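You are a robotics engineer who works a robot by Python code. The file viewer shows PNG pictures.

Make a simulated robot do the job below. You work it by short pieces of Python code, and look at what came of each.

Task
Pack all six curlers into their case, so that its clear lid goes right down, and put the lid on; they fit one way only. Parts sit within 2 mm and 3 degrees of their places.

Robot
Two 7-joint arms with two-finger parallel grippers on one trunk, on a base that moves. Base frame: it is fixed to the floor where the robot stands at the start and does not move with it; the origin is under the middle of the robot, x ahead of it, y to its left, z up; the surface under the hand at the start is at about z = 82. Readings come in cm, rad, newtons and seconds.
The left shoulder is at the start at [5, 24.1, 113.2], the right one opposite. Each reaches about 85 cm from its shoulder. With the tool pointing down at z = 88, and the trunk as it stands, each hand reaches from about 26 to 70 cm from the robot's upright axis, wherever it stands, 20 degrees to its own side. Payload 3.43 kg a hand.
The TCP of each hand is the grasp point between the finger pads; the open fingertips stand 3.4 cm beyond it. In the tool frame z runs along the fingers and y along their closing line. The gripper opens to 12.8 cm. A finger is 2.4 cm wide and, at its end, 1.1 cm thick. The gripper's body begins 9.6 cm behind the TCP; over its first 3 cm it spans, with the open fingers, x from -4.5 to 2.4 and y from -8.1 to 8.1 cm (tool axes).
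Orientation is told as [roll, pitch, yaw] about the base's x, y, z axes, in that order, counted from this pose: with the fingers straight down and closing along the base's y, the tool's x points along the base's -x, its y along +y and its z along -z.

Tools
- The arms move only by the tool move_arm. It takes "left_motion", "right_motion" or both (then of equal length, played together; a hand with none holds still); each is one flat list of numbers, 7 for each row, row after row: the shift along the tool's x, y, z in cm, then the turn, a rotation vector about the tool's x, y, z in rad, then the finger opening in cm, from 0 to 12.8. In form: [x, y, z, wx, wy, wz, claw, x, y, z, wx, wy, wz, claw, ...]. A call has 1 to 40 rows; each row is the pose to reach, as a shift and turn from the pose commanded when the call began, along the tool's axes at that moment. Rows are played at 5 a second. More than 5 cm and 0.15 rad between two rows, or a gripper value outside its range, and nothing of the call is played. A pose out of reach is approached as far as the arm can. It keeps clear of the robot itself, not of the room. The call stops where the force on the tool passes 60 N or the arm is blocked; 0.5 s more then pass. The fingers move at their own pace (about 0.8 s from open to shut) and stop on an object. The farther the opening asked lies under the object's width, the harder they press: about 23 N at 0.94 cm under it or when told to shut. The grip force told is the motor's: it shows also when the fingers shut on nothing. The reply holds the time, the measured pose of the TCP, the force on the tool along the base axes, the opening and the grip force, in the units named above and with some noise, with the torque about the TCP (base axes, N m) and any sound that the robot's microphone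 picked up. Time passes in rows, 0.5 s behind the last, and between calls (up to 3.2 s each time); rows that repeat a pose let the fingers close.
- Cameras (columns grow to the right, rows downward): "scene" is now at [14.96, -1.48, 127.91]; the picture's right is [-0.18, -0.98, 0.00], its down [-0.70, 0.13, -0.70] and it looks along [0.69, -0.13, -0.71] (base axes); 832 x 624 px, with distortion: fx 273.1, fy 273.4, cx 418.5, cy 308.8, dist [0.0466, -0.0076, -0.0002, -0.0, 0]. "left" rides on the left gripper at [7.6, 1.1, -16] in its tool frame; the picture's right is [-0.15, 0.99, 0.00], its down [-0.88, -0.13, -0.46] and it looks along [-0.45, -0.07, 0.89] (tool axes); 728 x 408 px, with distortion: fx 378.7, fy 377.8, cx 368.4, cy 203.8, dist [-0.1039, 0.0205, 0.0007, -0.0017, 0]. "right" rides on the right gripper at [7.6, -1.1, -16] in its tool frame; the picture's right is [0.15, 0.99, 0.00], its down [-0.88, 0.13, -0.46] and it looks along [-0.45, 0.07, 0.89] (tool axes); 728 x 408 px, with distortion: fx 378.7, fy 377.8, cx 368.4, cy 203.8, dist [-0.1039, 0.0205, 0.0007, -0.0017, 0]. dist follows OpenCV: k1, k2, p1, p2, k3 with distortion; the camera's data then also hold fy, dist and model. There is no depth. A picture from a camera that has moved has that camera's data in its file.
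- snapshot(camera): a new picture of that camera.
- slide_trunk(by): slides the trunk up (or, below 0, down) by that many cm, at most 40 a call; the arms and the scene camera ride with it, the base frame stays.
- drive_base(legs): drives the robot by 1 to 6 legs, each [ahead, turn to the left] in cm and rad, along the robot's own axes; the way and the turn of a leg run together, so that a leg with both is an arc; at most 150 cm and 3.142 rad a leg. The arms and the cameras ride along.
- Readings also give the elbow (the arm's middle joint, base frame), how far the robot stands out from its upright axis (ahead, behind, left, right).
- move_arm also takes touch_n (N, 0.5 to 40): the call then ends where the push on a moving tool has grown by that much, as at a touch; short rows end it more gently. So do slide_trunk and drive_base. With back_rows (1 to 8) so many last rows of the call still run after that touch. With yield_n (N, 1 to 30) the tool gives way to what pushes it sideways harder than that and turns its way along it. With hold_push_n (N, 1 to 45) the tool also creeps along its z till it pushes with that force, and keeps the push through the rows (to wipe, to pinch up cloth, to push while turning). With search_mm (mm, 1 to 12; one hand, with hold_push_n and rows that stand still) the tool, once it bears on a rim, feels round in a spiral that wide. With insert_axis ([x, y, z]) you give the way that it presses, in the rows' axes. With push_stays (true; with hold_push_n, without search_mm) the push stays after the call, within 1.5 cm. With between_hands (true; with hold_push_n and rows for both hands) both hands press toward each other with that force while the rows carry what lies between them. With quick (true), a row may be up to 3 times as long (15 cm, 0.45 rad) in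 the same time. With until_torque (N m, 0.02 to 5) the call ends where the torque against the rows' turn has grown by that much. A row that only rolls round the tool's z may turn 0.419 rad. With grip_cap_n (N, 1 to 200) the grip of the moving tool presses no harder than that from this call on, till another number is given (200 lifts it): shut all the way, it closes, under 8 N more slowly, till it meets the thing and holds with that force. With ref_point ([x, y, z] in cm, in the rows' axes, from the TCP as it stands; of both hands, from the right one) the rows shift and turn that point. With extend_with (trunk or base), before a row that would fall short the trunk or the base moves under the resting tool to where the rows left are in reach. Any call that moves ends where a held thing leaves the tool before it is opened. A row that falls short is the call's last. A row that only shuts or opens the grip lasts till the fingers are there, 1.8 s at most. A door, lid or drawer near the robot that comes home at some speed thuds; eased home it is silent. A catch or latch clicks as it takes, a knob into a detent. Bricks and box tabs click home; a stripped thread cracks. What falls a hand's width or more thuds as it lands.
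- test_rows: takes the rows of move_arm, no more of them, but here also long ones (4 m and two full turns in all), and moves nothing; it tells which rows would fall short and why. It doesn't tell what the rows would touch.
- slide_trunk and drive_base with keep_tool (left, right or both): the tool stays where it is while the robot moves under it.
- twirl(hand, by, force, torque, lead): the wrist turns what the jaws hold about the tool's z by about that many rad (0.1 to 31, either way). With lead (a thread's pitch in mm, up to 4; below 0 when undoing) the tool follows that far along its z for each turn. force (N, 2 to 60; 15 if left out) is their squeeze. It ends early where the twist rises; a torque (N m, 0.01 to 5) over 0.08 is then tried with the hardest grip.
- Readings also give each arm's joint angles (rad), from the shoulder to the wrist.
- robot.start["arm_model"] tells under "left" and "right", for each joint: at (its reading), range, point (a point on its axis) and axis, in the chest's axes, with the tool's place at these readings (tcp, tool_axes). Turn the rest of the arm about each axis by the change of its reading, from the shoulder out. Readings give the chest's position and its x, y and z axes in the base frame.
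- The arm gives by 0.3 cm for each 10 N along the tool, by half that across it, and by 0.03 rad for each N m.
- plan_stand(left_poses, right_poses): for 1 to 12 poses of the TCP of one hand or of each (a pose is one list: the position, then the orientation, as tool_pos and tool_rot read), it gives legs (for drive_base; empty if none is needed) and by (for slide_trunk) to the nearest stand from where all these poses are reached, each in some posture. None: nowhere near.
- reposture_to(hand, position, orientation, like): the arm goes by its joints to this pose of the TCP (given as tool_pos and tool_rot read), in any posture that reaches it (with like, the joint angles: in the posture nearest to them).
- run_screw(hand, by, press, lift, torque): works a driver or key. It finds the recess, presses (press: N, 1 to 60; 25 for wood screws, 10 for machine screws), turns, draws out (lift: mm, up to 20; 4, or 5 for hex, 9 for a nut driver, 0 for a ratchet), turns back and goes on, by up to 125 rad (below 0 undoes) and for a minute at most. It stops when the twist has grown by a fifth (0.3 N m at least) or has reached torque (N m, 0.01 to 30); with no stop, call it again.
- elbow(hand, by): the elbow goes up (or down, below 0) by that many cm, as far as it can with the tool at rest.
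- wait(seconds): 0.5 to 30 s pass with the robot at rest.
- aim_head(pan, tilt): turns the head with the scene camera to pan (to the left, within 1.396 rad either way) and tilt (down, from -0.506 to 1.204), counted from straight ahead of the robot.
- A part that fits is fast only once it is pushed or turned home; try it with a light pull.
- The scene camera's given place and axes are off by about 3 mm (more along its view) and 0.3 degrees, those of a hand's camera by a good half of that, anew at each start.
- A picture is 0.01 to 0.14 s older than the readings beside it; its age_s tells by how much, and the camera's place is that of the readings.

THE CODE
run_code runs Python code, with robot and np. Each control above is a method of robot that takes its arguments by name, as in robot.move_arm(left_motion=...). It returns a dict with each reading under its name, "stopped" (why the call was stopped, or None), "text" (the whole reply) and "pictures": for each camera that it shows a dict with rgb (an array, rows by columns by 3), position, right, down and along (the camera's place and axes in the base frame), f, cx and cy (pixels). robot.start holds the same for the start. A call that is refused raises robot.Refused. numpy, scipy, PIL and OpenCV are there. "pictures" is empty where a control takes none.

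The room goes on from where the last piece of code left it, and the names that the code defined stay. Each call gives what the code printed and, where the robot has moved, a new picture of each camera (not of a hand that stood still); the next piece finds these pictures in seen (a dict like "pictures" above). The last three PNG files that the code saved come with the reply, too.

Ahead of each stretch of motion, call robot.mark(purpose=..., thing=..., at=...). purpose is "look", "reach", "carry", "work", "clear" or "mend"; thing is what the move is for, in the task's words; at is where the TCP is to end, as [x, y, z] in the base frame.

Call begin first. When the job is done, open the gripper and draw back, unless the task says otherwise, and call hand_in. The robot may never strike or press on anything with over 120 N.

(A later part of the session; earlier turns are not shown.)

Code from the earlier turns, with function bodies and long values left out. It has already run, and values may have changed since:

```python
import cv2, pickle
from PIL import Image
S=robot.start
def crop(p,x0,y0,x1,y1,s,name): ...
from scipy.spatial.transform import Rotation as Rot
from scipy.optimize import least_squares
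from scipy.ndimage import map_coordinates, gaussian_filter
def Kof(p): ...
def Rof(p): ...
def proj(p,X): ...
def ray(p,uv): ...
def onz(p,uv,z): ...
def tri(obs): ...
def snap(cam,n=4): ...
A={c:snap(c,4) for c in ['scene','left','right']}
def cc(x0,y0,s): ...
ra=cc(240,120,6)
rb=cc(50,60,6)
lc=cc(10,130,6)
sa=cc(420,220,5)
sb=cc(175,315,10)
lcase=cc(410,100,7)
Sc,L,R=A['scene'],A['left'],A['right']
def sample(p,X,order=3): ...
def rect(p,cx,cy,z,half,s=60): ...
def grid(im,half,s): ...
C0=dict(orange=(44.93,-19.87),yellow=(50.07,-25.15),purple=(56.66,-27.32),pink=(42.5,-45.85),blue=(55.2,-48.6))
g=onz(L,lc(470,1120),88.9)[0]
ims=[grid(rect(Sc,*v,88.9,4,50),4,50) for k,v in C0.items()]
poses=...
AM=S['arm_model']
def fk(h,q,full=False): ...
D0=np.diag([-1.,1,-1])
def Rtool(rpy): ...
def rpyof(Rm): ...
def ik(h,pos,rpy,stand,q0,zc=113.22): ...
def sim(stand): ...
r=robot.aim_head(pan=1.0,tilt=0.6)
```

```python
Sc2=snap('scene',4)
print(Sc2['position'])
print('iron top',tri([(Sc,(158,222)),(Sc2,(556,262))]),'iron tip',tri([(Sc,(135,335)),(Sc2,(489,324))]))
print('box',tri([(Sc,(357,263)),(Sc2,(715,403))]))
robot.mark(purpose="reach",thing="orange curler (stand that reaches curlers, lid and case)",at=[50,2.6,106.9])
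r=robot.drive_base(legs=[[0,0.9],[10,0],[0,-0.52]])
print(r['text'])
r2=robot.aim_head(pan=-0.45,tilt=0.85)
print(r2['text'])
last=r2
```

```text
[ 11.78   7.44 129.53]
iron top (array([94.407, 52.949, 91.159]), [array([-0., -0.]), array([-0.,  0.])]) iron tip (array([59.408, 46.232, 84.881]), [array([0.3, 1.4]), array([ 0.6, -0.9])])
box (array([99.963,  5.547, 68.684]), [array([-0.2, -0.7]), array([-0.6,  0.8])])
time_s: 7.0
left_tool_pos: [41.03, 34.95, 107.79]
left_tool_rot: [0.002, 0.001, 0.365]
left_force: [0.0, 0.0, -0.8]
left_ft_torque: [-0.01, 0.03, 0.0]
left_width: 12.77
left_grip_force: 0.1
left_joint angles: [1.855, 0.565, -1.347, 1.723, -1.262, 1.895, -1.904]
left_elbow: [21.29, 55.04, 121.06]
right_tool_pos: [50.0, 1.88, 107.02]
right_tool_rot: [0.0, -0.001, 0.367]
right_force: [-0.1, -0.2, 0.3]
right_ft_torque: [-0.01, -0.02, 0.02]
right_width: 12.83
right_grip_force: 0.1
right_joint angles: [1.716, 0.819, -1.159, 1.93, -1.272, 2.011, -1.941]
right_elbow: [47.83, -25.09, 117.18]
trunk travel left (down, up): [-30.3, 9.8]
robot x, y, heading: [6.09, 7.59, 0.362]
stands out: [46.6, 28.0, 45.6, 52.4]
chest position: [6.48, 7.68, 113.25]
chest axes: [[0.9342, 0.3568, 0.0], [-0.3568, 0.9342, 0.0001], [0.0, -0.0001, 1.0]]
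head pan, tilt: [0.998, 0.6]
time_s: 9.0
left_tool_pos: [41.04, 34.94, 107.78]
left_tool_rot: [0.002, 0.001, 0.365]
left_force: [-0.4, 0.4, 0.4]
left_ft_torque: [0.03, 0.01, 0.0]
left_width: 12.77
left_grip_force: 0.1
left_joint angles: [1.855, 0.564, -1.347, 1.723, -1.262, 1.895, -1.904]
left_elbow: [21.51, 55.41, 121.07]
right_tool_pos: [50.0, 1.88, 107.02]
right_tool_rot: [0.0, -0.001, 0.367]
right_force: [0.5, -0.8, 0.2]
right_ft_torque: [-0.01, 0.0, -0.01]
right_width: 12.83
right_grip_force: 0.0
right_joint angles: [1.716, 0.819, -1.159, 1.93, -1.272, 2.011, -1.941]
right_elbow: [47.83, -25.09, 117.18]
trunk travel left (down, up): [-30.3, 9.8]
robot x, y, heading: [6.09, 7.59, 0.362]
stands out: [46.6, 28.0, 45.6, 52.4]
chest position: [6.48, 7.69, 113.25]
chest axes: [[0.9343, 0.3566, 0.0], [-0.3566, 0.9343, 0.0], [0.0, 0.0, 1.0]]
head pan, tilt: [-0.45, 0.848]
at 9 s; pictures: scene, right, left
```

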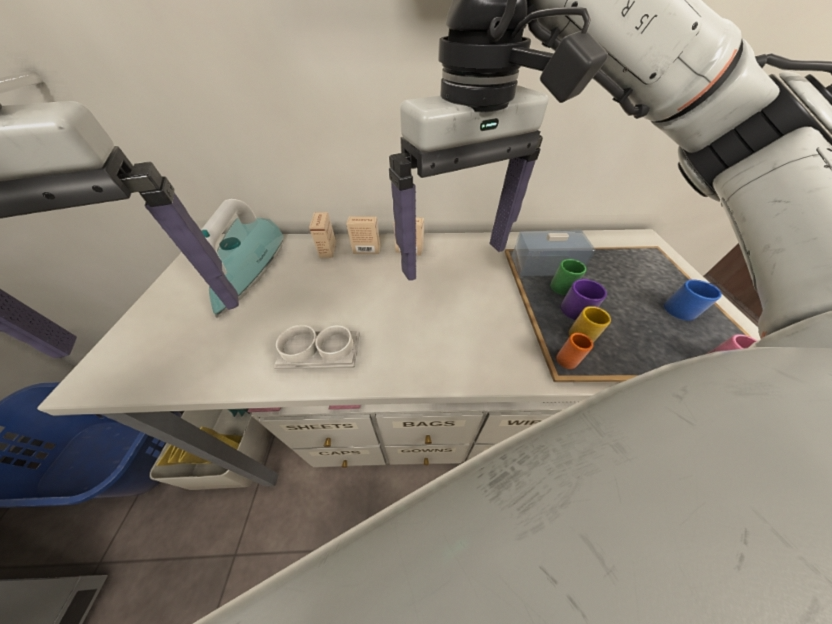

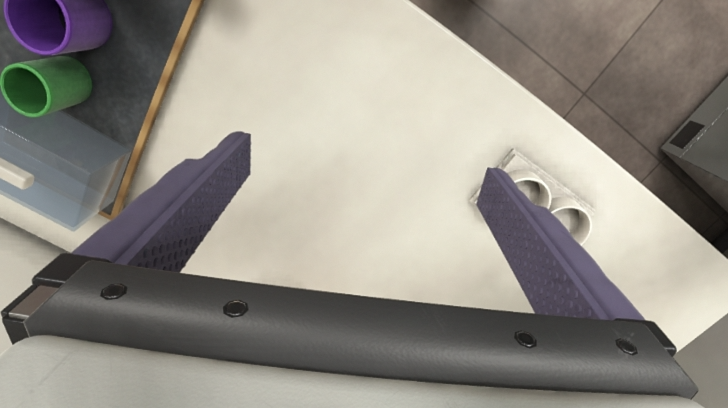

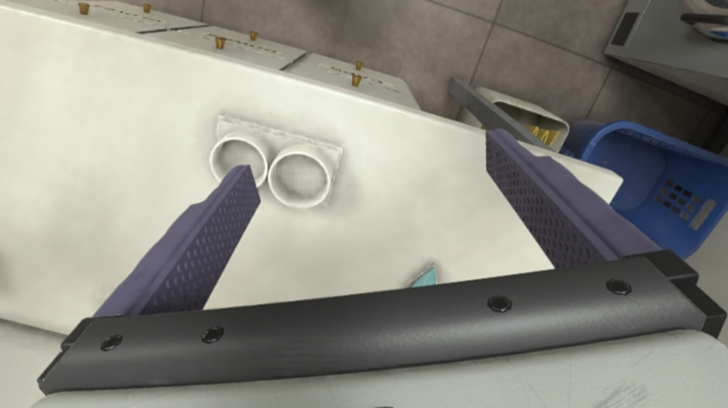

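```python
B={c:snap(c,4) for c in ['scene','left','right']}
for c in B: print(c,B[c]['position'],B[c]['right'],B[c]['down'],B[c]['along'])
def camintool(p,pos,rpy):
    Rt=Rtool(rpy); return Rt.T@(p['position']-np.array(pos)), (Rof(p)@Rt)
np.set_printoptions(precision=4)
for h in ('left','right'):
    print(camintool(A[h],S[h+'_tool_pos'],S[h+'_tool_rot'])); print(camintool(B[h],last[h+'_tool_pos'],last[h+'_tool_rot']))
np.set_printoptions(precision=3)
crop(B['left'],195,100,355,225,8,'a.png')
crop(B['right'],0,0,170,260,5,'b.png')
crop(B['scene'],495,215,625,385,7,'c.png')
```

```text
scene [ 20.74   9.54 127.45] [-0.086 -0.996  0.   ] [-0.748  0.064 -0.661] [ 0.658 -0.057 -0.751]
left [ 33.61  33.24 123.66] [-0.216  0.976 -0.001] [0.869 0.193 0.455] [ 0.444  0.098 -0.891]
right [ 43.41  -1.96 122.87] [-0.489  0.873  0.   ] [0.777 0.435 0.456] [ 0.397  0.223 -0.89 ]
(array([  7.5594,   1.1492, -15.8461]), array([[-0.1471,  0.9891, -0.0012],
       [-0.8804, -0.1315, -0.4556],
       [-0.4508, -0.066 ,  0.8902]]))
(array([  7.5632,   1.0959, -15.8703]), array([[-0.1462,  0.9892,  0.0029],
       [-0.8806, -0.1289, -0.456 ],
       [-0.4507, -0.0692,  0.89  ]]))
(array([  7.4941,  -1.1319, -15.9253]), array([[ 0.1458,  0.9893, -0.004 ],
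       [-0.8812,  0.1281, -0.455 ],
       [-0.4496,  0.0698,  0.8905]]))
(array([  7.5132,  -1.2197, -15.8575]), array([[ 0.1431,  0.9897, -0.0005],
       [-0.8815,  0.1272, -0.4548],
       [-0.45  ,  0.0655,  0.8906]]))
at 9 s; pictures: a.png, b.png, c.png
```

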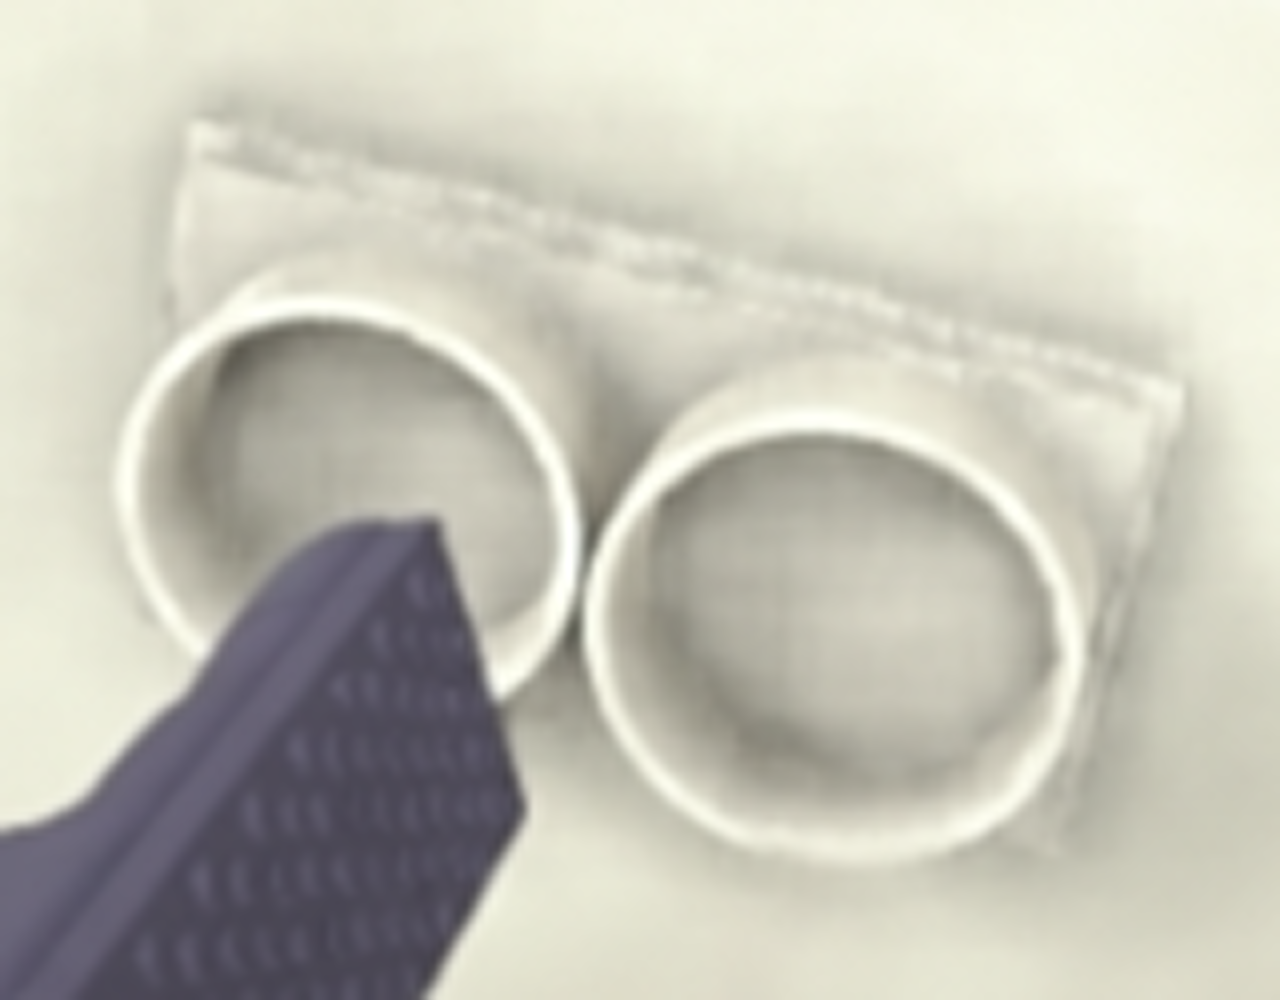

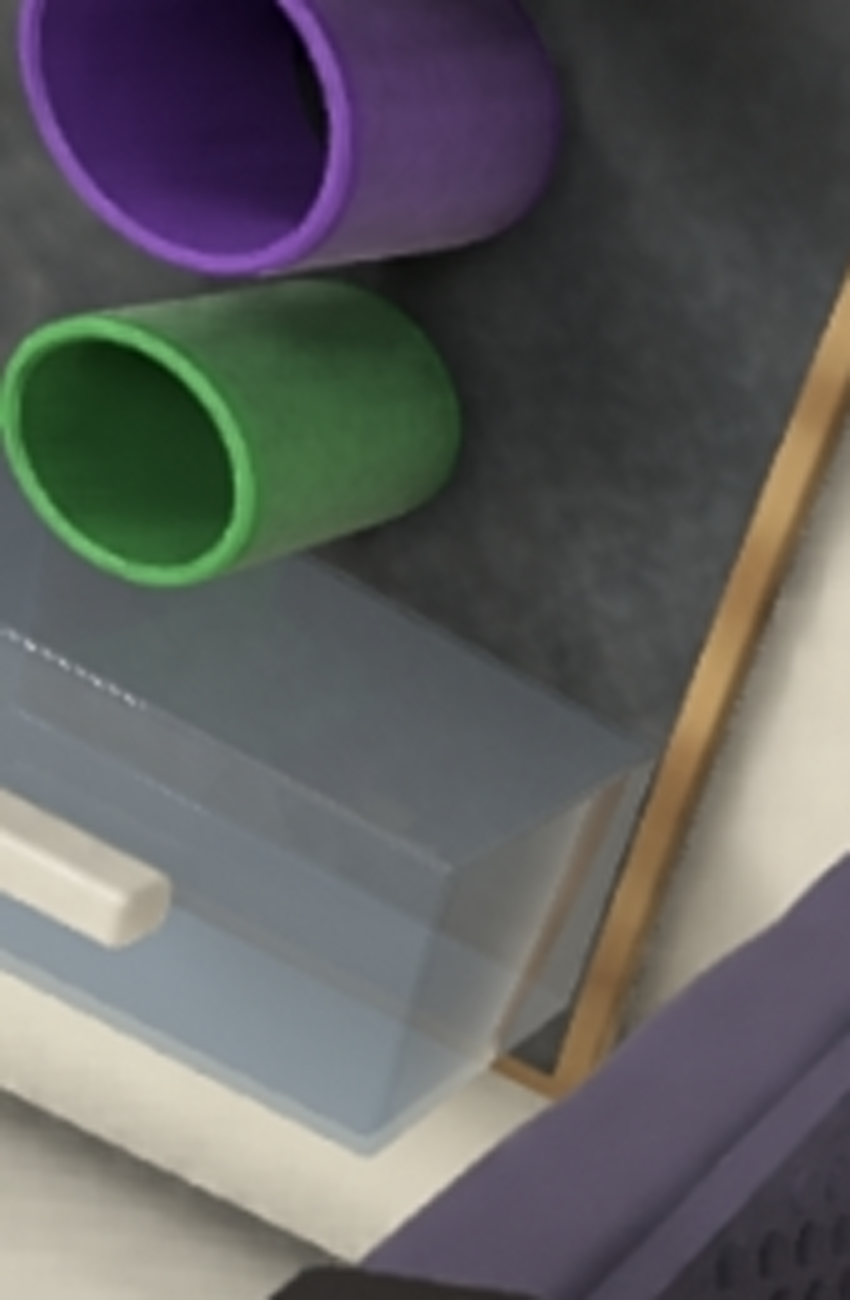

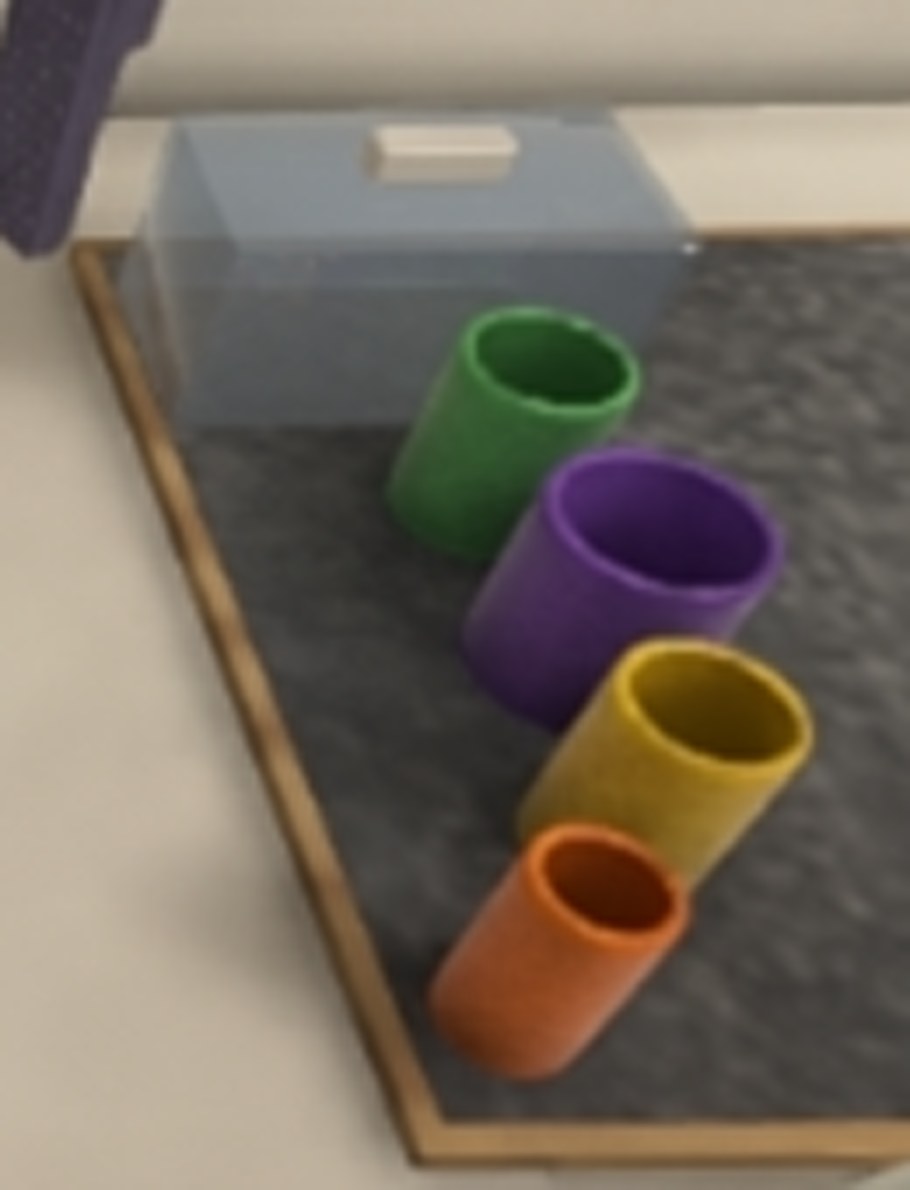

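```python
from scipy.ndimage import gaussian_filter1d
def lum(p):
    if 'lum' not in p: p['lum']=p['rgb'].astype(np.float32)@np.array([.3,.5,.2],np.float32)
    return p['lum']
def circ(c,r,th): return np.c_[c[0]+r*np.cos(th),c[1]+r*np.sin(th),np.full(len(th),c[2])]
HUE=dict(orange=(8,28),yellow=(38,58),green=(105,140),blue=(205,228),purple=(262,290),pink=(325,355))
def colok(rgb,name):
    hsv=cv2.cvtColor(np.clip(rgb,0,255).astype(np.float32).reshape(-1,1,3)/255,cv2.COLOR_RGB2HSV).reshape(-1,3)
    if name not in HUE: return (hsv[:,1]<0.3)&(hsv[:,2]>0.33)&(rgb[:,2]<=rgb[:,1]+2)
    a,b=HUE[name]; return (hsv[:,0]>a-6)&(hsv[:,0]<b+6)&(hsv[:,1]>(0.38 if name=='purple' else 0.25))
def pix(p,uv):
    im=p['rgb'].astype(np.float32)
    return np.stack([map_coordinates(im[:,:,k],[uv[:,1],uv[:,0]],order=1,mode='nearest') for k in range(3)],1)
def edgepts(p,c,r,mode,name,win=2.5,n=72,thr=None,th=None):
    # mode: 'in' dark->bright going outward, 'out' bright->dark, 'ridge'
    if th is None: th=np.linspace(0,2*np.pi,n,endpoint=False)
    u=proj(p,circ(c,r,th)); t=proj(p,circ(c,r,th+.01))-u; t/=np.linalg.norm(t,axis=1,keepdims=True)
    nr=np.c_[t[:,1],-t[:,0]]; o=proj(p,circ(c,r+.1,th))-u; nr*=np.sign((nr*o).sum(1))[:,None]
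    s=np.arange(-win-3,win+3.01,.1); P=u[:,None]+s[None,:,None]*nr[:,None]
    I=map_coordinates(lum(p),[P[...,1],P[...,0]],order=3,mode='nearest')
    if mode=='ridge': G=-gaussian_filter1d(I,8,axis=1,order=2,mode='nearest',truncate=6)*100
    else: G=gaussian_filter1d(I,4,axis=1,order=1,mode='nearest')*10*(1 if mode=='in' else -1)
    G=np.where(abs(s)<=win,G,-1e9); k=G.argmax(1); g=G.max(1); q=u+s[k][:,None]*nr
    H,W=lum(p).shape
    ok=(abs(s[k])<win-.15)&(g>(thr or (3 if mode=='ridge' else 6)))&(q[:,0]>3)&(q[:,0]<W-4)&(q[:,1]>3)&(q[:,1]<H-4)
    if name in HUE:
        if mode=='in': ok&=colok(pix(p,q+nr*1.0),name)
        elif mode=='out': ok&=colok(pix(p,q-nr*1.2),name)
        else: ok&=colok(pix(p,q),name)
    elif name:
        for d in (-3,0,3): ok&=colok(pix(p,q+nr*d),name)
    return q[ok]
def fit1(p,c,r,mode,name,wins=(5,2.5,1.5),fixr=False,**kw):
    c=np.array(c,float)
    for w in wins:
        q=edgepts(p,c,r,mode,name,w,**kw)
        if len(q)<12: return None
        X=onz(p,q,c[2]); r0=r
        s=least_squares(lambda v:np.r_[np.hypot(X[:,0]-v[0],X[:,1]-v[1])-(r0 if fixr else v[2]),1e-3*(v[2]-r0)],[c[0],c[1],r],loss='cauchy',f_scale=.03)
        c[:2]=s.x[:2]; r=s.x[2]
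    res=s.fun[:-1]; good=abs(res)<max(3*1.48*np.median(abs(res)),.02)
    return dict(c=c,r=r,q=q[good],rms=res[good].std(),n=int(good.sum()))
DIA=dict(orange=3.5,pink=4.0,yellow=4.5,green=5.0,blue=5.5,purple=6.0)
C=dict(orange=[45.15,-20.0,88.9],yellow=[50.35,-25.28,88.9],purple=[56.95,-27.4,88.9],pink=[42.55,-45.9,88.9],blue=[55.1,-48.5,88.9],green=[63.6,-27.2,88.9],wR=[50.6,22.3,86.55],wL=[51.2,28.95,86.55])
views=dict(As=A['scene'],Al=A['left'],Ar=A['right'],S2=Sc2,Bs=B['scene'],Bl=B['left'],Br=B['right'])
camof=dict(As='scene',Al='left',Ar='right',S2='scene',Bs='scene',Bl='left',Br='right')
RAD={k:v/2-.3 for k,v in DIA.items()}; RAD.update(wR=3.02,wL=3.27)
OBS={}
for k in C:
    for vn,p in views.items():
        if (np.array(C[k])-p['position'])@p['along']<10 or (vn=='S2' and k in DIA): continue
        f=fit1(p,C[k],RAD[k],'in' if k in DIA else 'ridge',k,wins=(3.5,2,1.5))
        if f: OBS[vn,k]=f; print(k,vn,f['c'],round(f['r'],3),f['n'],round(f['rms'],3))
```

```text
orange As [ 45.163 -19.905  88.9  ] 1.387 72 0.029
orange Al [ 44.763 -19.888  88.9  ] 1.376 72 0.019
orange Ar [ 45.131 -19.952  88.9  ] 1.402 68 0.013
orange Bs [ 45.05  -20.008  88.9  ] 1.371 72 0.032
yellow As [ 50.32  -25.183  88.9  ] 1.85 72 0.031
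yellow Al [ 49.888 -25.107  88.9  ] 1.864 67 0.023
yellow Ar [ 50.307 -25.259  88.9  ] 1.908 67 0.021
yellow Bs [ 50.216 -25.304  88.9  ] 1.885 70 0.033
purple As [ 56.976 -27.332  88.9  ] 2.584 26 0.021
purple Al [ 56.441 -27.097  88.9  ] 2.578 62 0.039
purple Ar [ 56.959 -27.351  88.9  ] 2.654 71 0.018
purple Bs [ 56.893 -27.421  88.9  ] 2.642 43 0.026
purple Br [ 56.822 -27.468  88.9  ] 2.647 48 0.011
pink As [ 42.507 -45.847  88.9  ] 1.579 70 0.032
pink Ar [ 42.541 -45.874  88.9  ] 1.653 62 0.015
pink Bs [ 42.484 -45.891  88.9  ] 1.562 19 0.005
blue As [ 54.915 -48.471  88.9  ] 2.168 17 0.031
blue Ar [ 55.065 -48.525  88.9  ] 2.378 42 0.039
blue Bs [ 55.041 -48.504  88.9  ] 2.395 49 0.031
green Al [ 63.353 -27.175  88.9  ] 2.081 34 0.018
green Bs [ 63.87  -27.417  88.9  ] 2.093 65 0.043
green Br [ 63.844 -27.556  88.9  ] 2.154 64 0.014
wR As [50.662 22.259 86.55 ] 2.998 68 0.042
wR Al [50.552 22.343 86.55 ] 2.936 47 0.016
wR Ar [50.972 21.442 86.55 ] 2.984 72 0.021
wR S2 [50.272 22.201 86.55 ] 2.986 65 0.036
wR Bs [50.74  22.493 86.55 ] 2.983 71 0.024
wR Bl [50.586 22.85  86.55 ] 2.962 55 0.013
wR Br [50.708 22.454 86.55 ] 3.138 15 0.083
wL As [51.187 28.958 86.55 ] 3.265 69 0.036
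wL Al [50.954 28.971 86.55 ] 3.154 19 0.016
wL Ar [51.44  28.145 86.55 ] 3.281 28 0.01
wL S2 [50.739 28.846 86.55 ] 3.255 63 0.049
wL Bs [51.196 29.135 86.55 ] 3.239 71 0.037
wL Bl [51.066 29.163 86.55 ] 3.413 32 0.052
wL Br [51.133 28.662 86.55 ] 3.075 23 0.084
at 9 s; pictures: none, as the robot has not moved
```

```python
CAL={c:np.zeros(6) for c in ('scene','left','right')}
def corr(p,v):
    R0=Rof(p); R1=Rot.from_rotvec(v[3:]).as_matrix()@R0
    q=dict(p); q['position']=p['position']+R0.T@v[:3]; q['right'],q['down'],q['along']=R1
    return q
VC={}
def cv_(vn): return corr(views[vn],CAL[camof[vn]]+VC.get(vn,0))
def cres(p,q,c,r):
    X=onz(p,q,c[2]); th=np.arctan2(X[:,1]-c[1],X[:,0]-c[0])
    u=proj(p,circ(c,r,th)); t=proj(p,circ(c,r,th+.01))-u; t/=np.linalg.norm(t,axis=1,keepdims=True)
    return (q-u)[:,0]*t[:,1]-(q-u)[:,1]*t[:,0]
def reobs(vn,k,wins=(3.5,2,1.5),c=None,pr=True):
    p=cv_(vn); nm=k.split('_')[0]; lum(views[vn]); p['lum']=views[vn]['lum']
    f=fit1(p,C[k] if c is None else c,RAD[nm],'in' if nm in DIA else 'ridge',nm,wins=wins)
    OBS.pop((vn,k),None)
    if f and f['n']>=40 and f['rms']<.05 and abs(f['r']-RAD[nm])<.12:
        f['uv']=proj(p,f['c'])[0]; f['ang']=f['r']/np.linalg.norm(f['c']-p['position']); OBS[vn,k]=f
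    if f and pr: print(k,vn,f['c'],round(f['r'],3),f['n'],round(f['rms'],3),(vn,k) in OBS)
    return f
def bundle(pr=True):
    ks=sorted({k for _,k in OBS}); cams=list(CAL); vns=sorted({v for v,_ in OBS})
    x0=np.r_[np.ravel([C[k] for k in ks]),np.ravel([CAL[c] for c in cams])]
    def f(x,show=False):
        Cs=dict(zip(ks,x[:3*len(ks)].reshape(-1,3))); cal=dict(zip(cams,x[3*len(ks):].reshape(-1,6))); out=[]
        for vn in vns:
            p=corr(views[vn],cal[camof[vn]]); kk=[k for v,k in OBS if v==vn]
            e=proj(p,[Cs[k] for k in kk])-[OBS[vn,k]['uv'] for k in kk]
            if show: print(vn,{k:tuple(np.round(a,2).tolist()) for k,a in zip(kk,e)})
            out+=list(e.ravel()/.2)
        for c in cams: out+=list(cal[c]/(np.array([.3,.3,.5,.005,.005,.005])*(1 if c=='scene' else .6)))
        zs=np.array([Cs[k][2] for k in ks if k in DIA]); out+=list((zs-zs.mean())/.01)
        zs=np.array([Cs[k][2] for k in ks if '_' in k]); 
        if len(zs): out+=list((zs-zs.mean())/.01)+[(zs.mean()-ZC)/.1]
        out.append((Cs['wR'][2]-Cs['wL'][2])/.01)
        return np.array(out)
    s=least_squares(f,x0,loss='soft_l1',f_scale=1.5,x_scale='jac')
    for k,v in zip(ks,s.x[:3*len(ks)].reshape(-1,3)): C[k]=v
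    for c,v in zip(cams,s.x[3*len(ks):].reshape(-1,6)): CAL[c]=v
    if pr:
        f(s.x,True)
    print({k:C[k] for k in ks}); print(CAL)
for k in DIA: RAD[k]=DIA[k]/2-.35
C['wR']=[50.8,22.45,85.9]; C['wL']=[51.3,29.2,85.9]
OBS={}
for k in C:
    for vn,p in views.items():
        if (np.array(C[k])-p['position'])@p['along']<10 or (vn=='S2' and k in DIA): continue
        reobs(vn,k,pr=k[0]=='w')
bundle()
```

```text
wR As [51.221 22.63  85.9  ] 3.044 69 0.045 True
wR Al [50.833 22.486 85.9  ] 2.987 47 0.017 True
wR Ar [51.326 22.223 85.9  ] 3.038 72 0.021 True
wR S2 [50.855 22.423 85.9  ] 3.031 65 0.036 True
wR Bs [51.215 22.698 85.9  ] 3.031 71 0.024 True
wR Bl [50.884 22.668 85.9  ] 3.014 55 0.013 True
wR Br [50.208 22.54  85.9  ] 2.551 16 0.081 False
wL As [51.759 29.439 85.9  ] 3.316 70 0.037 True
wL Al [51.255 29.223 85.9  ] 3.221 18 0.014 False
wL Ar [51.807 29.041 85.9  ] 3.336 28 0.01 False
wL S2 [51.331 29.171 85.9  ] 3.305 62 0.048 True
wL Bs [51.68  29.448 85.9  ] 3.288 71 0.038 True
wL Bl [51.324 29.34  85.9  ] 3.255 63 0.022 True
wL Br [51.274 29.199 85.9  ] 3.133 22 0.087 False
Al {'orange': (-0.01, -0.03), 'yellow': (0.04, -0.01), 'purple': (-0.05, 0.11), 'wR': (-0.05, 0.09)}
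Ar {'orange': (-0.01, -0.0), 'yellow': (0.01, -0.04), 'purple': (0.0, -0.04), 'pink': (-0.09, -0.07), 'blue': (0.06, 0.16), 'wR': (-0.02, 0.03)}
As {'orange': (0.05, 0.03), 'yellow': (0.16, -0.01), 'pink': (-0.25, -0.03), 'wR': (-0.16, 0.0), 'wL': (0.03, 0.17)}
Bl {'wR': (0.0, -0.12), 'wL': (0.05, -0.0)}
Br {'purple': (-0.01, -0.02), 'green': (0.06, 0.01)}
Bs {'orange': (-0.07, -0.08), 'yellow': (-0.07, -0.07), 'purple': (-0.13, 0.07), 'blue': (0.16, 0.21), 'green': (0.15, -0.08), 'wR': (0.04, 0.02), 'wL': (0.04, -0.09)}
S2 {'wR': (0.01, -0.06), 'wL': (0.06, -0.02)}
{'blue': array([ 54.892, -48.319,  89.044]), 'green': array([ 63.688, -27.386,  89.044]), 'orange': array([ 44.982, -19.981,  89.044]), 'pink': array([ 42.43 , -45.72 ,  89.045]), 'purple': array([ 56.717, -27.312,  89.044]), 'wL': array([51.88 , 29.324, 85.483]), 'wR': array([51.405, 22.542, 85.483]), 'yellow': array([ 50.117, -25.243,  89.045])}
{'scene': array([ 0.171,  0.103,  0.203, -0.001, -0.   ,  0.002]), 'left': array([ 0.05 ,  0.167, -0.029,  0.004,  0.002, -0.002]), 'right': array([-0.   , -0.072,  0.089, -0.001,  0.   ,  0.001])}
at 9 s; pictures: none, as the robot has not moved
```

```python
def draw(p,items,box,s,name=None):
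    x0,y0,x1,y1=box
    c=cv2.resize(p['rgb'][y0:y1,x0:x1],None,fx=s,fy=s,interpolation=cv2.INTER_CUBIC)
    for X,col in items:
        for u in proj(p,X):
            cv2.circle(c,(int(round(((u[0]-x0+.5)*s-.5)*8)),int(round(((u[1]-y0+.5)*s-.5)*8))),10,col,-1,cv2.LINE_AA,3)
    if name: Image.fromarray(c).save(name)
    return c
TH=np.linspace(0,2*np.pi,48,endpoint=False)
bl=cc(195,100,8); br=cc(0,0,5); bs=cc(495,215,7)
print('tray in corner',tri([(cv_('Ar'),ra(950,78)),(cv_('Al'),lc(606,37)),(cv_('As'),sa(262,718)),(cv_('Bs'),bs(442,1122))]))
print('case corner R',tri([(cv_('Al'),lcase(130,195)),(cv_('As'),sb(1038,585)),(cv_('Bl'),bl(190,122)),(cv_('Br'),(512.5,149))]))
print('case corner L',tri([(cv_('Al'),lcase(1003,143)),(cv_('As'),sb(192,668)),(cv_('Bl'),bl(1186,383))]))
print('lid top FL',tri([(cv_('Br'),br(453,868)),(cv_('Bs'),bs(160,250))]))
print('lid top BL',tri([(cv_('Br'),br(370,1160)),(cv_('Bs'),bs(175,118))]))
print('lid bot FL',tri([(cv_('Br'),br(655,755)),(cv_('Bs'),bs(180,432))]))
# curler bottoms
p=cv_('Ar')
for k,u in [('orange',ra(780,108)),('yellow',ra(465,303)),('pink',rb(618,215))]:
    d=ray(p,u)[0]; zs=np.arange(81,85,.01); X=p['position']+d*((zs-p['position'][2])/d[2])[:,None]
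    print(k,zs[np.argmin(abs(np.hypot(*(X[:,:2]-C[k][:2]).T)-DIA[k]/2))])
MP={'left':np.array([7.55,1.11,-15.88]),'right':np.array([7.55,-1.11,-15.88])}
def mountR(sg,a=0.1463,b=0.4730):
    r=np.array([sg*np.sin(a),np.cos(a),0]); f=np.array([-np.cos(a),sg*np.sin(a),0])
    al=f*np.sin(b)+np.array([0,0,np.cos(b)]); return np.array([r,np.cross(al,r),al])
MR={'left':mountR(-1),'right':mountR(1)}
print(MR)
def tool_from(p,h):
    Rt=Rof(p).T@MR[h]; return p['position']-Rt@MP[h],Rt
def pose(h): return tool_from(robot.snapshot(camera=h)['pictures'][h],h)
def vcam(h,pos,rpy):
    q=dict(A[h]); Rt=Rtool(rpy); q['position']=np.array(pos)+Rt@MP[h]; q['right'],q['down'],q['along']=MR[h]@Rt.T; return q
for h in MP: t=pose(h); print(t[0],rpyof(t[1]))
ST=(6.48,7.68,0.365)
pts=[C['wL'],C['wR'],C['wR']+[0,0,5],C['wR']+[3,-4,10]]
for pos,rpy in [((38,51,103),(0,0,0)),((44,54,103),(0,0,0)),((44,53,102),(-.3,0,0)),((36,49,101),(-.25,-.15,0)),((34,47,99),(-.25,-.25,0))]:
    q=vcam('left',pos,rpy); print(pos,rpy,q['position'],proj(q,pts).round().tolist(),ik('left',pos,rpy,ST,np.array(AM['left']['at'])))
```

```text
tray in corner (array([ 42.244, -17.232,  82.855]), [array([-0.1,  0.1]), array([-0.1, -0.2]), array([-0.1,  0.1]), array([ 0. , -0.1])])
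case corner R (array([47.266, 19.049, 82.264]), [array([-0.7,  0.4]), array([-0.2, -0. ]), array([ 0.5, -0.1]), array([ 0.3, -0. ])])
case corner L (array([48.216, 33.372, 82.365]), [array([-0.2, -0.1]), array([-0.4,  0.4]), array([-0.4,  0.6])])
lid top FL (array([ 67.937, -17.589,  90.767]), [array([12.1,  6.9]), array([ 5.9, -0.4])])
lid top BL (array([ 77.053, -20.136,  89.332]), [array([-0.3, -0.2]), array([-0.2, -0. ])])
lid bot FL (array([ 68.885, -19.562,  82.166]), [array([-1., -1.]), array([-0.7, -0.1])])
orange 82.85000000000095
yellow 82.86000000000095
pink 82.78000000000091
{'left': array([[-0.146,  0.989,  0.   ],
       [-0.881, -0.13 , -0.456],
       [-0.451, -0.066,  0.89 ]]), 'right': array([[ 0.146,  0.989,  0.   ],
       [-0.881,  0.13 , -0.456],
       [-0.451,  0.066,  0.89 ]])}
[ 41.051  34.875 107.774] [-0.001  0.001  0.365]
[ 50.067   1.773 106.991] [ 0.    -0.     0.364]
(38, 51, 103) (0, 0, 0) [ 30.45  52.11 118.88] [[193.0, 264.0], [136.0, 266.0], [111.0, 295.0], [61.0, 356.0]] (array([ 1.856,  0.972, -1.52 ,  1.74 , -1.359,  1.823, -2.707]), np.float64(0.0004519472804673127))
(44, 54, 103) (0, 0, 0) [ 36.45  55.11 118.88] [[146.0, 220.0], [89.0, 224.0], [57.0, 250.0], [0.0, 312.0]] (array([ 1.823,  0.816, -1.528,  1.424, -1.43 ,  1.819, -2.878]), np.float64(0.0012495960619925478))
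(44, 53, 102) (-0.3, 0, 0) [ 36.45   58.753 116.843] [[225.0, 190.0], [179.0, 187.0], [148.0, 207.0], [99.0, 252.0]] (array([ 1.661,  0.842, -1.341,  1.283, -1.287,  1.836, -2.976]), np.float64(0.0019164008495745233))
(36, 49, 101) (-0.25, -0.15, 0) [ 26.277  54.004 114.814] [[262.0, 231.0], [213.0, 228.0], [190.0, 256.0], [150.0, 304.0]] (array([ 1.627,  1.184, -1.3  ,  1.883, -1.264,  1.642, -2.771]), np.float64(0.000711311219647575))
(34, 47, 99) (-0.25, -0.25, 0) [ 22.946  52.004 111.774] [[277.0, 236.0], [227.0, 233.0], [207.0, 265.0], [170.0, 315.0]] (array([ 1.634,  1.32 , -1.366,  2.089, -1.294,  1.466, -2.743]), np.float64(0.0008232277624842401))
at 9 s; pictures: none, as the robot has not moved
```

```python
from scipy.spatial.transform import Slerp
GR={'left':12.8,'right':12.8}
def ss(t): t=np.clip(t,0,1); return t*t*(3-2*t)
def plan(h,wps,rpy=None,grip=None,v=4.0,acc=1.3,blend=4.0,n=None,rot_rng=(0,1),g_rng=(0,1),start=None):
    p0,R0=start or pose(h)
    W=[p0]+[np.array(w,float) for w in wps]; pts=[W[0]]
    for i in range(1,len(W)-1):
        a,b,c=W[i-1],W[i],W[i+1]; la,lb=np.linalg.norm(b-a),np.linalg.norm(c-b)
        bl_=blend[i-1] if hasattr(blend,'__len__') else blend
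        b1,b2=bl_ if hasattr(bl_,'__len__') else (bl_,bl_)
        s=b+(a-b)/la*min(b1,la*(.95 if i==1 else .5)); e=b+(c-b)/lb*min(b2,lb*(.95 if i==len(W)-2 else .5))
        pts+=[(1-t)**2*s+2*t*(1-t)*b+t*t*e for t in np.linspace(0,1,20)]
    pts=np.array(pts+[W[-1]]); d=np.r_[0,np.cumsum(np.linalg.norm(np.diff(pts,axis=0),axis=1))]; Lh=d[-1]
    R1=R0 if rpy is None else Rtool(rpy); rv=Rot.from_matrix(R0.T@R1).as_rotvec()
    g0=GR[h]; g1=g0 if grip is None else grip
    m=n or 1
    while True:
        k=np.arange(m)+.5; w=np.minimum(v,acc*np.minimum(k,m-k)); fr=np.cumsum(w)/w.sum()
        ft=ss((fr-rot_rng[0])/(rot_rng[1]-rot_rng[0])) if rot_rng!=(0,1) else fr
        if n or (w.sum()>=Lh and np.diff(np.r_[0,ft]).max()*np.linalg.norm(rv)<.135): break
        m+=1
    rows=[]
    for f,t in zip(fr,ft):
        P=np.array([np.interp(f*Lh,d,pts[:,j]) for j in range(3)])
        rows.append(np.r_[R0.T@(P-p0),rv*t,g0+(g1-g0)*np.clip((f-g_rng[0])/(g_rng[1]-g_rng[0]),0,1)])
    return np.array(rows)
LOG=[]
def rep(r,h='right'):
    global last
    last=r; p,Rt=pose(h); LOG.append((h,p,Rt,np.array(r[h+'_tool_pos']),np.array(r[h+'_tool_rot'])))
    print('t',r['time_s'],'stop',r['stopped'],'| tcp',p,rpyof(Rt),'| read',r[h+'_tool_pos'],r[h+'_tool_rot'],'F',r[h+'_force'],'w',r[h+'_width'],'g',r[h+'_grip_force'],'q',r[h+'_joint angles'])
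    known=('time_s','left_','right_','trunk','robot x','stands','chest','head')
    for l in r['text'].split('\n'):
        if not l.startswith(known): print('  !!',l)
def play(rows,h='right',**kw):
    r=robot.move_arm(**{h+'_motion':[float(x) for x in np.ravel(rows)]},**kw); GR[h]=float(rows[-1][6]); rep(r,h); return r
o=C['orange']; tgt=[o[0],o[1],95.0]
rr=plan('right',[[o[0],o[1]+1,101],tgt],(0,0,-0.9),5.8,blend=[(10,5.5)])
ll=plan('left',[[44,55,104]],(0,0,0.1),5.0,n=len(rr))
print(len(rr),robot.test_rows(left_motion=ll.ravel().tolist(),right_motion=rr.ravel().tolist())['text'])
```

```text
13 every row is in reach
at 9 s; pictures: scene
```

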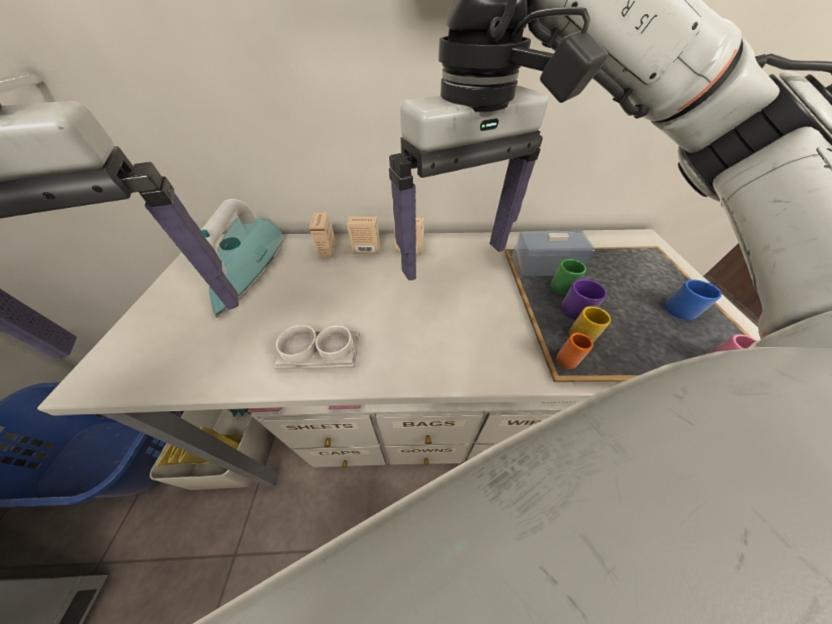

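```python
ZG=89.05+1.1
def mark(pu,th,at): robot.mark(purpose=pu,thing=th,at=[round(float(x),2) for x in at])
mark("reach","orange curler",[o[0],o[1],ZG])
r=robot.move_arm(left_motion=ll.ravel().tolist(),right_motion=rr.ravel().tolist()); GR.update(left=5.0,right=5.8)
rep(r,'left'); rep(r)
def addview(vn,cam,ks,n=3,pr=True,wins=(3.5,2,1.5)):
    views[vn]=snap(cam,n); camof[vn]=cam
    return {k:reobs(vn,k,pr=pr,wins=wins) for k in ks}
addview('r1','right',['orange','yellow','purple']); addview('l1','left',['wL','wR'])
print(C)
```

```text
t 12.0 stop None | tcp [ 43.883  54.841 104.045] [0.    0.001 0.099] | read [44.02, 55.04, 104.12] [0.0, 0.001, 0.102] F [-0.8, 0.5, 0.4] w 5.18 g 0.1 q [1.892, 0.812, -1.604, 1.382, -1.389, 1.808, -2.815]
  !! left joints allow a turn about the tool's z of: [0.175, -5.934]
  !! right joints allow a turn about the tool's z of: [4.189, -1.745]
t 12.0 stop None | tcp [ 44.978 -19.957  94.889] [-0.001  0.004 -0.903] | read [44.97, -19.91, 94.85] [-0.002, 0.004, -0.905] F [0.4, -0.8, -0.2] w 5.96 g 0.0 q [1.754, 1.766, -1.513, 2.365, -1.421, 1.763, -1.26]
  !! left joints allow a turn about the tool's z of: [0.175, -5.934]
  !! right joints allow a turn about the tool's z of: [4.189, -1.745]
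orange r1 [ 44.931 -20.117  89.044] 1.381 65 0.009 True
yellow r1 [ 50.04  -25.373  89.045] 1.884 59 0.01 True
purple r1 [ 56.801 -27.617  89.044] 2.85 12 0.009 False
wL l1 [51.764 29.151 85.483] 3.316 66 0.02 True
wR l1 [51.295 22.362 85.483] 3.065 69 0.021 True
{'orange': array([ 44.982, -19.981,  89.044]), 'yellow': array([ 50.117, -25.243,  89.045]), 'purple': array([ 56.717, -27.312,  89.044]), 'pink': array([ 42.43 , -45.72 ,  89.045]), 'blue': array([ 54.892, -48.319,  89.044]), 'green': array([ 63.688, -27.386,  89.044]), 'wR': array([51.405, 22.542, 85.483]), 'wL': array([51.88 , 29.324, 85.483])}
at 12 s; pictures: scene, right, left
```

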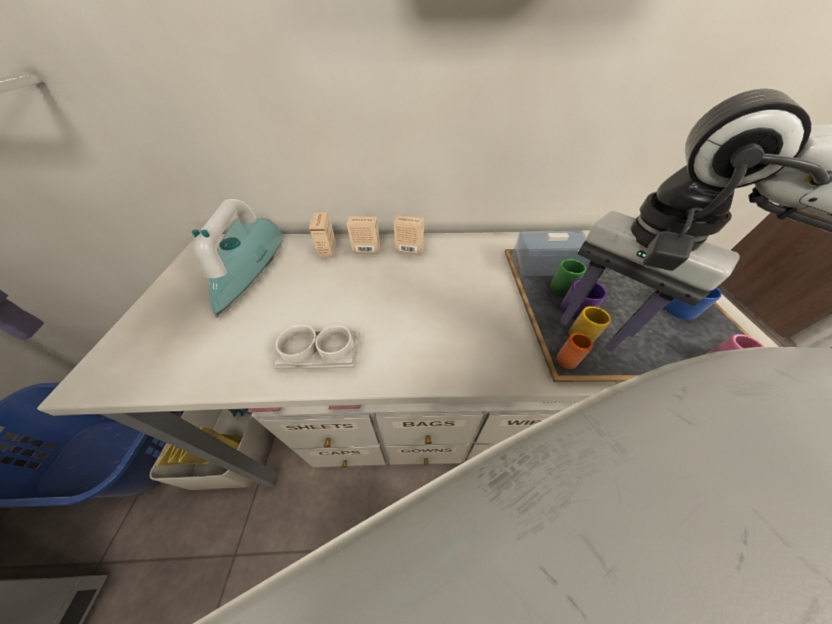

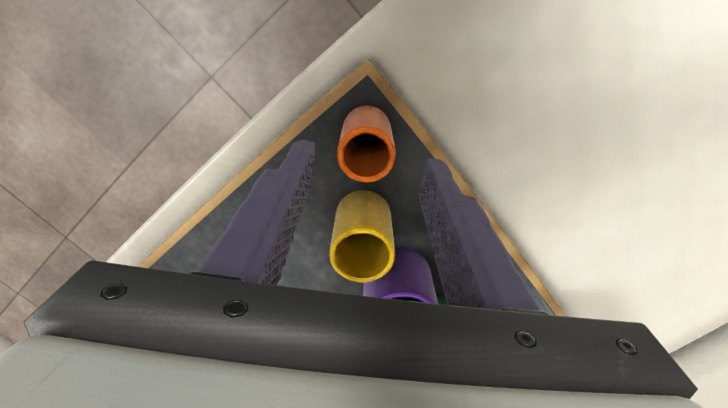

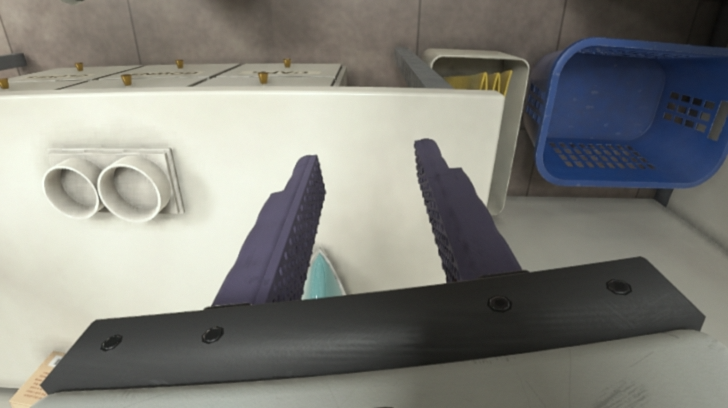

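```python
def rep(r,h='right'):
    global last
    last=r; p,Rt=pose(h); LOG.append((h,p,Rt,np.array(r[h+'_tool_pos']),np.array(r[h+'_tool_rot'])))
    print('t',r['time_s'],'stop',r['stopped'],'| tcp',p,rpyof(Rt),'| read',r[h+'_tool_pos'],r[h+'_tool_rot'],'F',r[h+'_force'],'w',r[h+'_width'],'g',r[h+'_grip_force'],'q',r[h+'_joint angles'],'chest z',r['chest position'][2])
    known=('time_s','left_','right_','trunk','robot x','stands','chest','head','left joints','right joints')
    for l in r['text'].split('\n'):
        if not l.startswith(known): print('  !!',l)
bundle()
p=cv_('r1'); t,Rt=tool_from(views['r1'],'right')
items=[]
for sg in (-1,1):
    for xx in (-1.2,1.2):
        items.append((np.array([t+Rt@[xx,sg*2.98,z] for z in np.linspace(-3,3.4,17)]),(255,255,0)))
items.append((circ(C['orange'],1.75,TH),(0,255,0))); items.append((circ(C['orange']-[0,0,6.2],1.75,TH),(0,255,255)))
draw(p,items,(260,90,480,240),6,'a.png');
```

```text
Al {'orange': (0.11, -0.16), 'yellow': (0.01, -0.12), 'purple': (-0.1, 0.22), 'wR': (0.04, 0.24)}
Ar {'orange': (-0.16, 0.2), 'yellow': (-0.05, -0.04), 'purple': (0.03, -0.1), 'pink': (-0.08, -0.07), 'blue': (0.1, 0.15), 'wR': (0.0, 0.06)}
As {'orange': (0.07, -0.02), 'yellow': (0.14, 0.01), 'pink': (-0.22, -0.04), 'wR': (-0.21, 0.0), 'wL': (-0.02, 0.13)}
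Bl {'wR': (-0.16, -0.59), 'wL': (-0.06, -0.28)}
Br {'purple': (-0.01, -0.01), 'green': (0.04, 0.03)}
Bs {'orange': (0.09, -0.13), 'yellow': (0.03, -0.06), 'purple': (-0.18, 0.09), 'blue': (0.25, 0.12), 'green': (0.13, -0.02), 'wR': (0.15, 0.11), 'wL': (0.14, -0.04)}
S2 {'wR': (-0.26, -0.07), 'wL': (-0.19, -0.02)}
l1 {'wL': (0.11, 0.37), 'wR': (0.03, 0.16)}
r1 {'orange': (-0.01, -0.12), 'yellow': (0.12, 0.0)}
{'blue': array([ 54.802, -48.193,  89.017]), 'green': array([ 63.553, -27.278,  89.018]), 'orange': array([ 44.853, -19.907,  89.019]), 'pink': array([ 42.326, -45.587,  89.018]), 'purple': array([ 56.587, -27.198,  89.017]), 'wL': array([51.619, 29.257, 85.562]), 'wR': array([51.144, 22.5  , 85.56 ]), 'yellow': array([ 49.98 , -25.148,  89.019])}
{'scene': array([ 0.206,  0.391,  0.2  , -0.004,  0.001,  0.002]), 'left': array([-0.029,  0.066, -0.007,  0.002,  0.001,  0.001]), 'right': array([ 0.093, -0.36 ,  0.096,  0.004, -0.   ,  0.003])}
at 12 s; pictures: a.png
```

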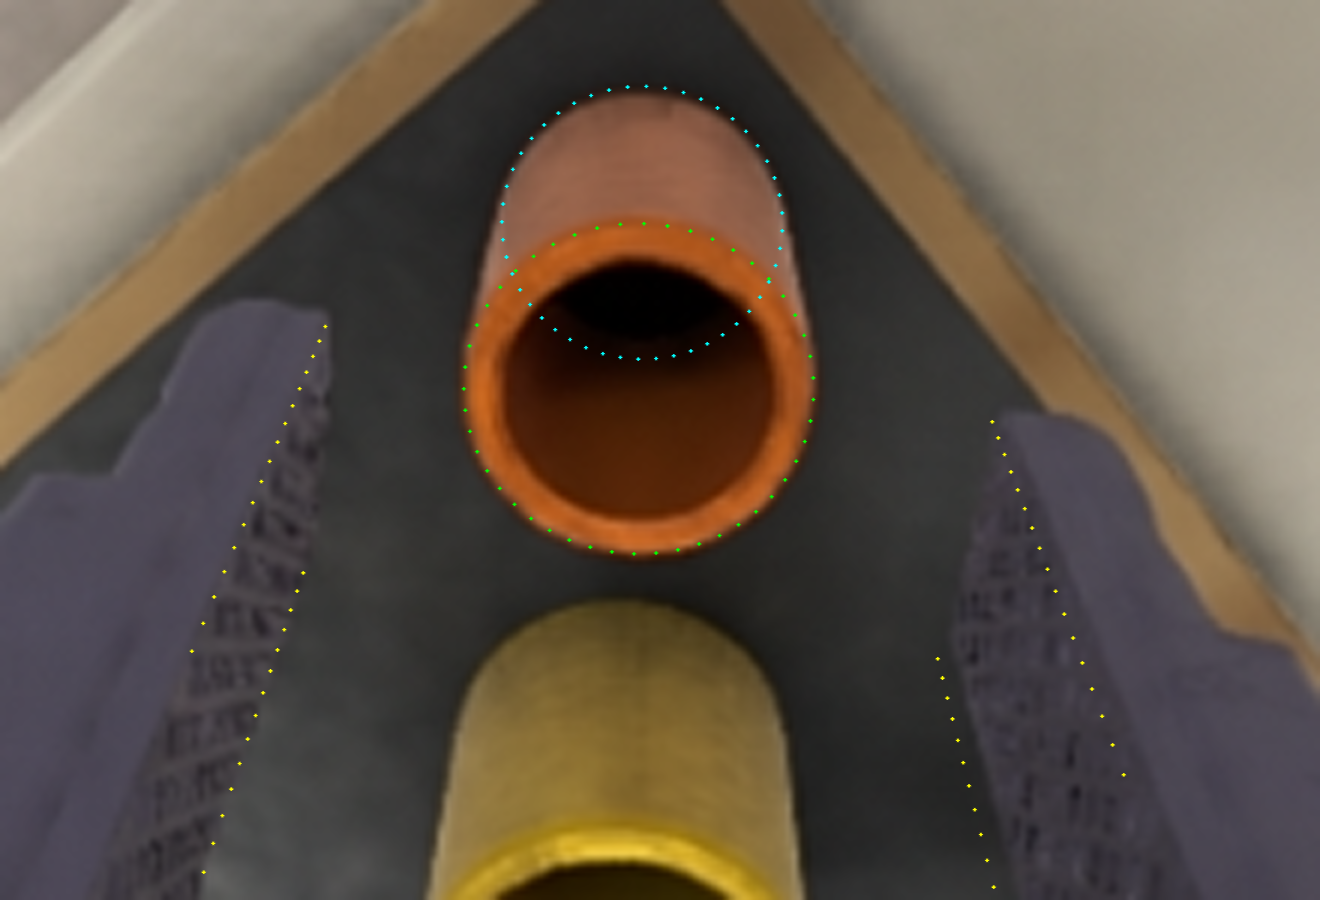

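```python
ZG=89.85
g=np.array([t[0],t[1],ZG])-0.14*Rt[:,1]; g[2]=ZG
mark("reach","orange curler",g)
def grasp(g,yaw,w,cap=10,**kw):
    rows=plan('right',[g],(0,0,yaw),None,v=2.0,acc=1.0,**kw)
    e=rows[-1].copy(); e[6]=w
    return play(np.vstack([rows,e,e,e]),grip_cap_n=cap)
r=grasp(g,-0.9,2.5)
H=snap('right',3); t,Rt=tool_from(H,'right')
for cal in (CAL['right'],np.zeros(6)):
    f=fit1(corr(H,cal),[t[0],t[1],89.03],1.4,'in','orange',wins=(6,2.5,1.5)); print(f['c'],f['r'],f['n'],f['rms'],Rt.T@(f['c']-t))
crop(H,290,120,450,260,6,'a.png')
```

```text
t 15.4 stop None | tcp [ 44.897 -20.057  89.807] [ 0.002 -0.002 -0.894] | read [44.81, -20.1, 89.93] [0.002, -0.001, -0.893] F [0.7, 0.3, -0.5] w 3.39 g 9.2 q [1.714, 1.801, -1.682, 2.391, -1.574, 1.613, -1.29] chest z 113.26
[ 44.763 -19.795  89.03 ] 1.371089982822401 64 0.005585186369590579 [0.289 0.058 0.777]
[ 44.931 -20.085  89.03 ] 1.388342166432739 64 0.005129390456010748 [-0.042  0.007  0.777]
at 15 s; pictures: scene, right, a.png
```

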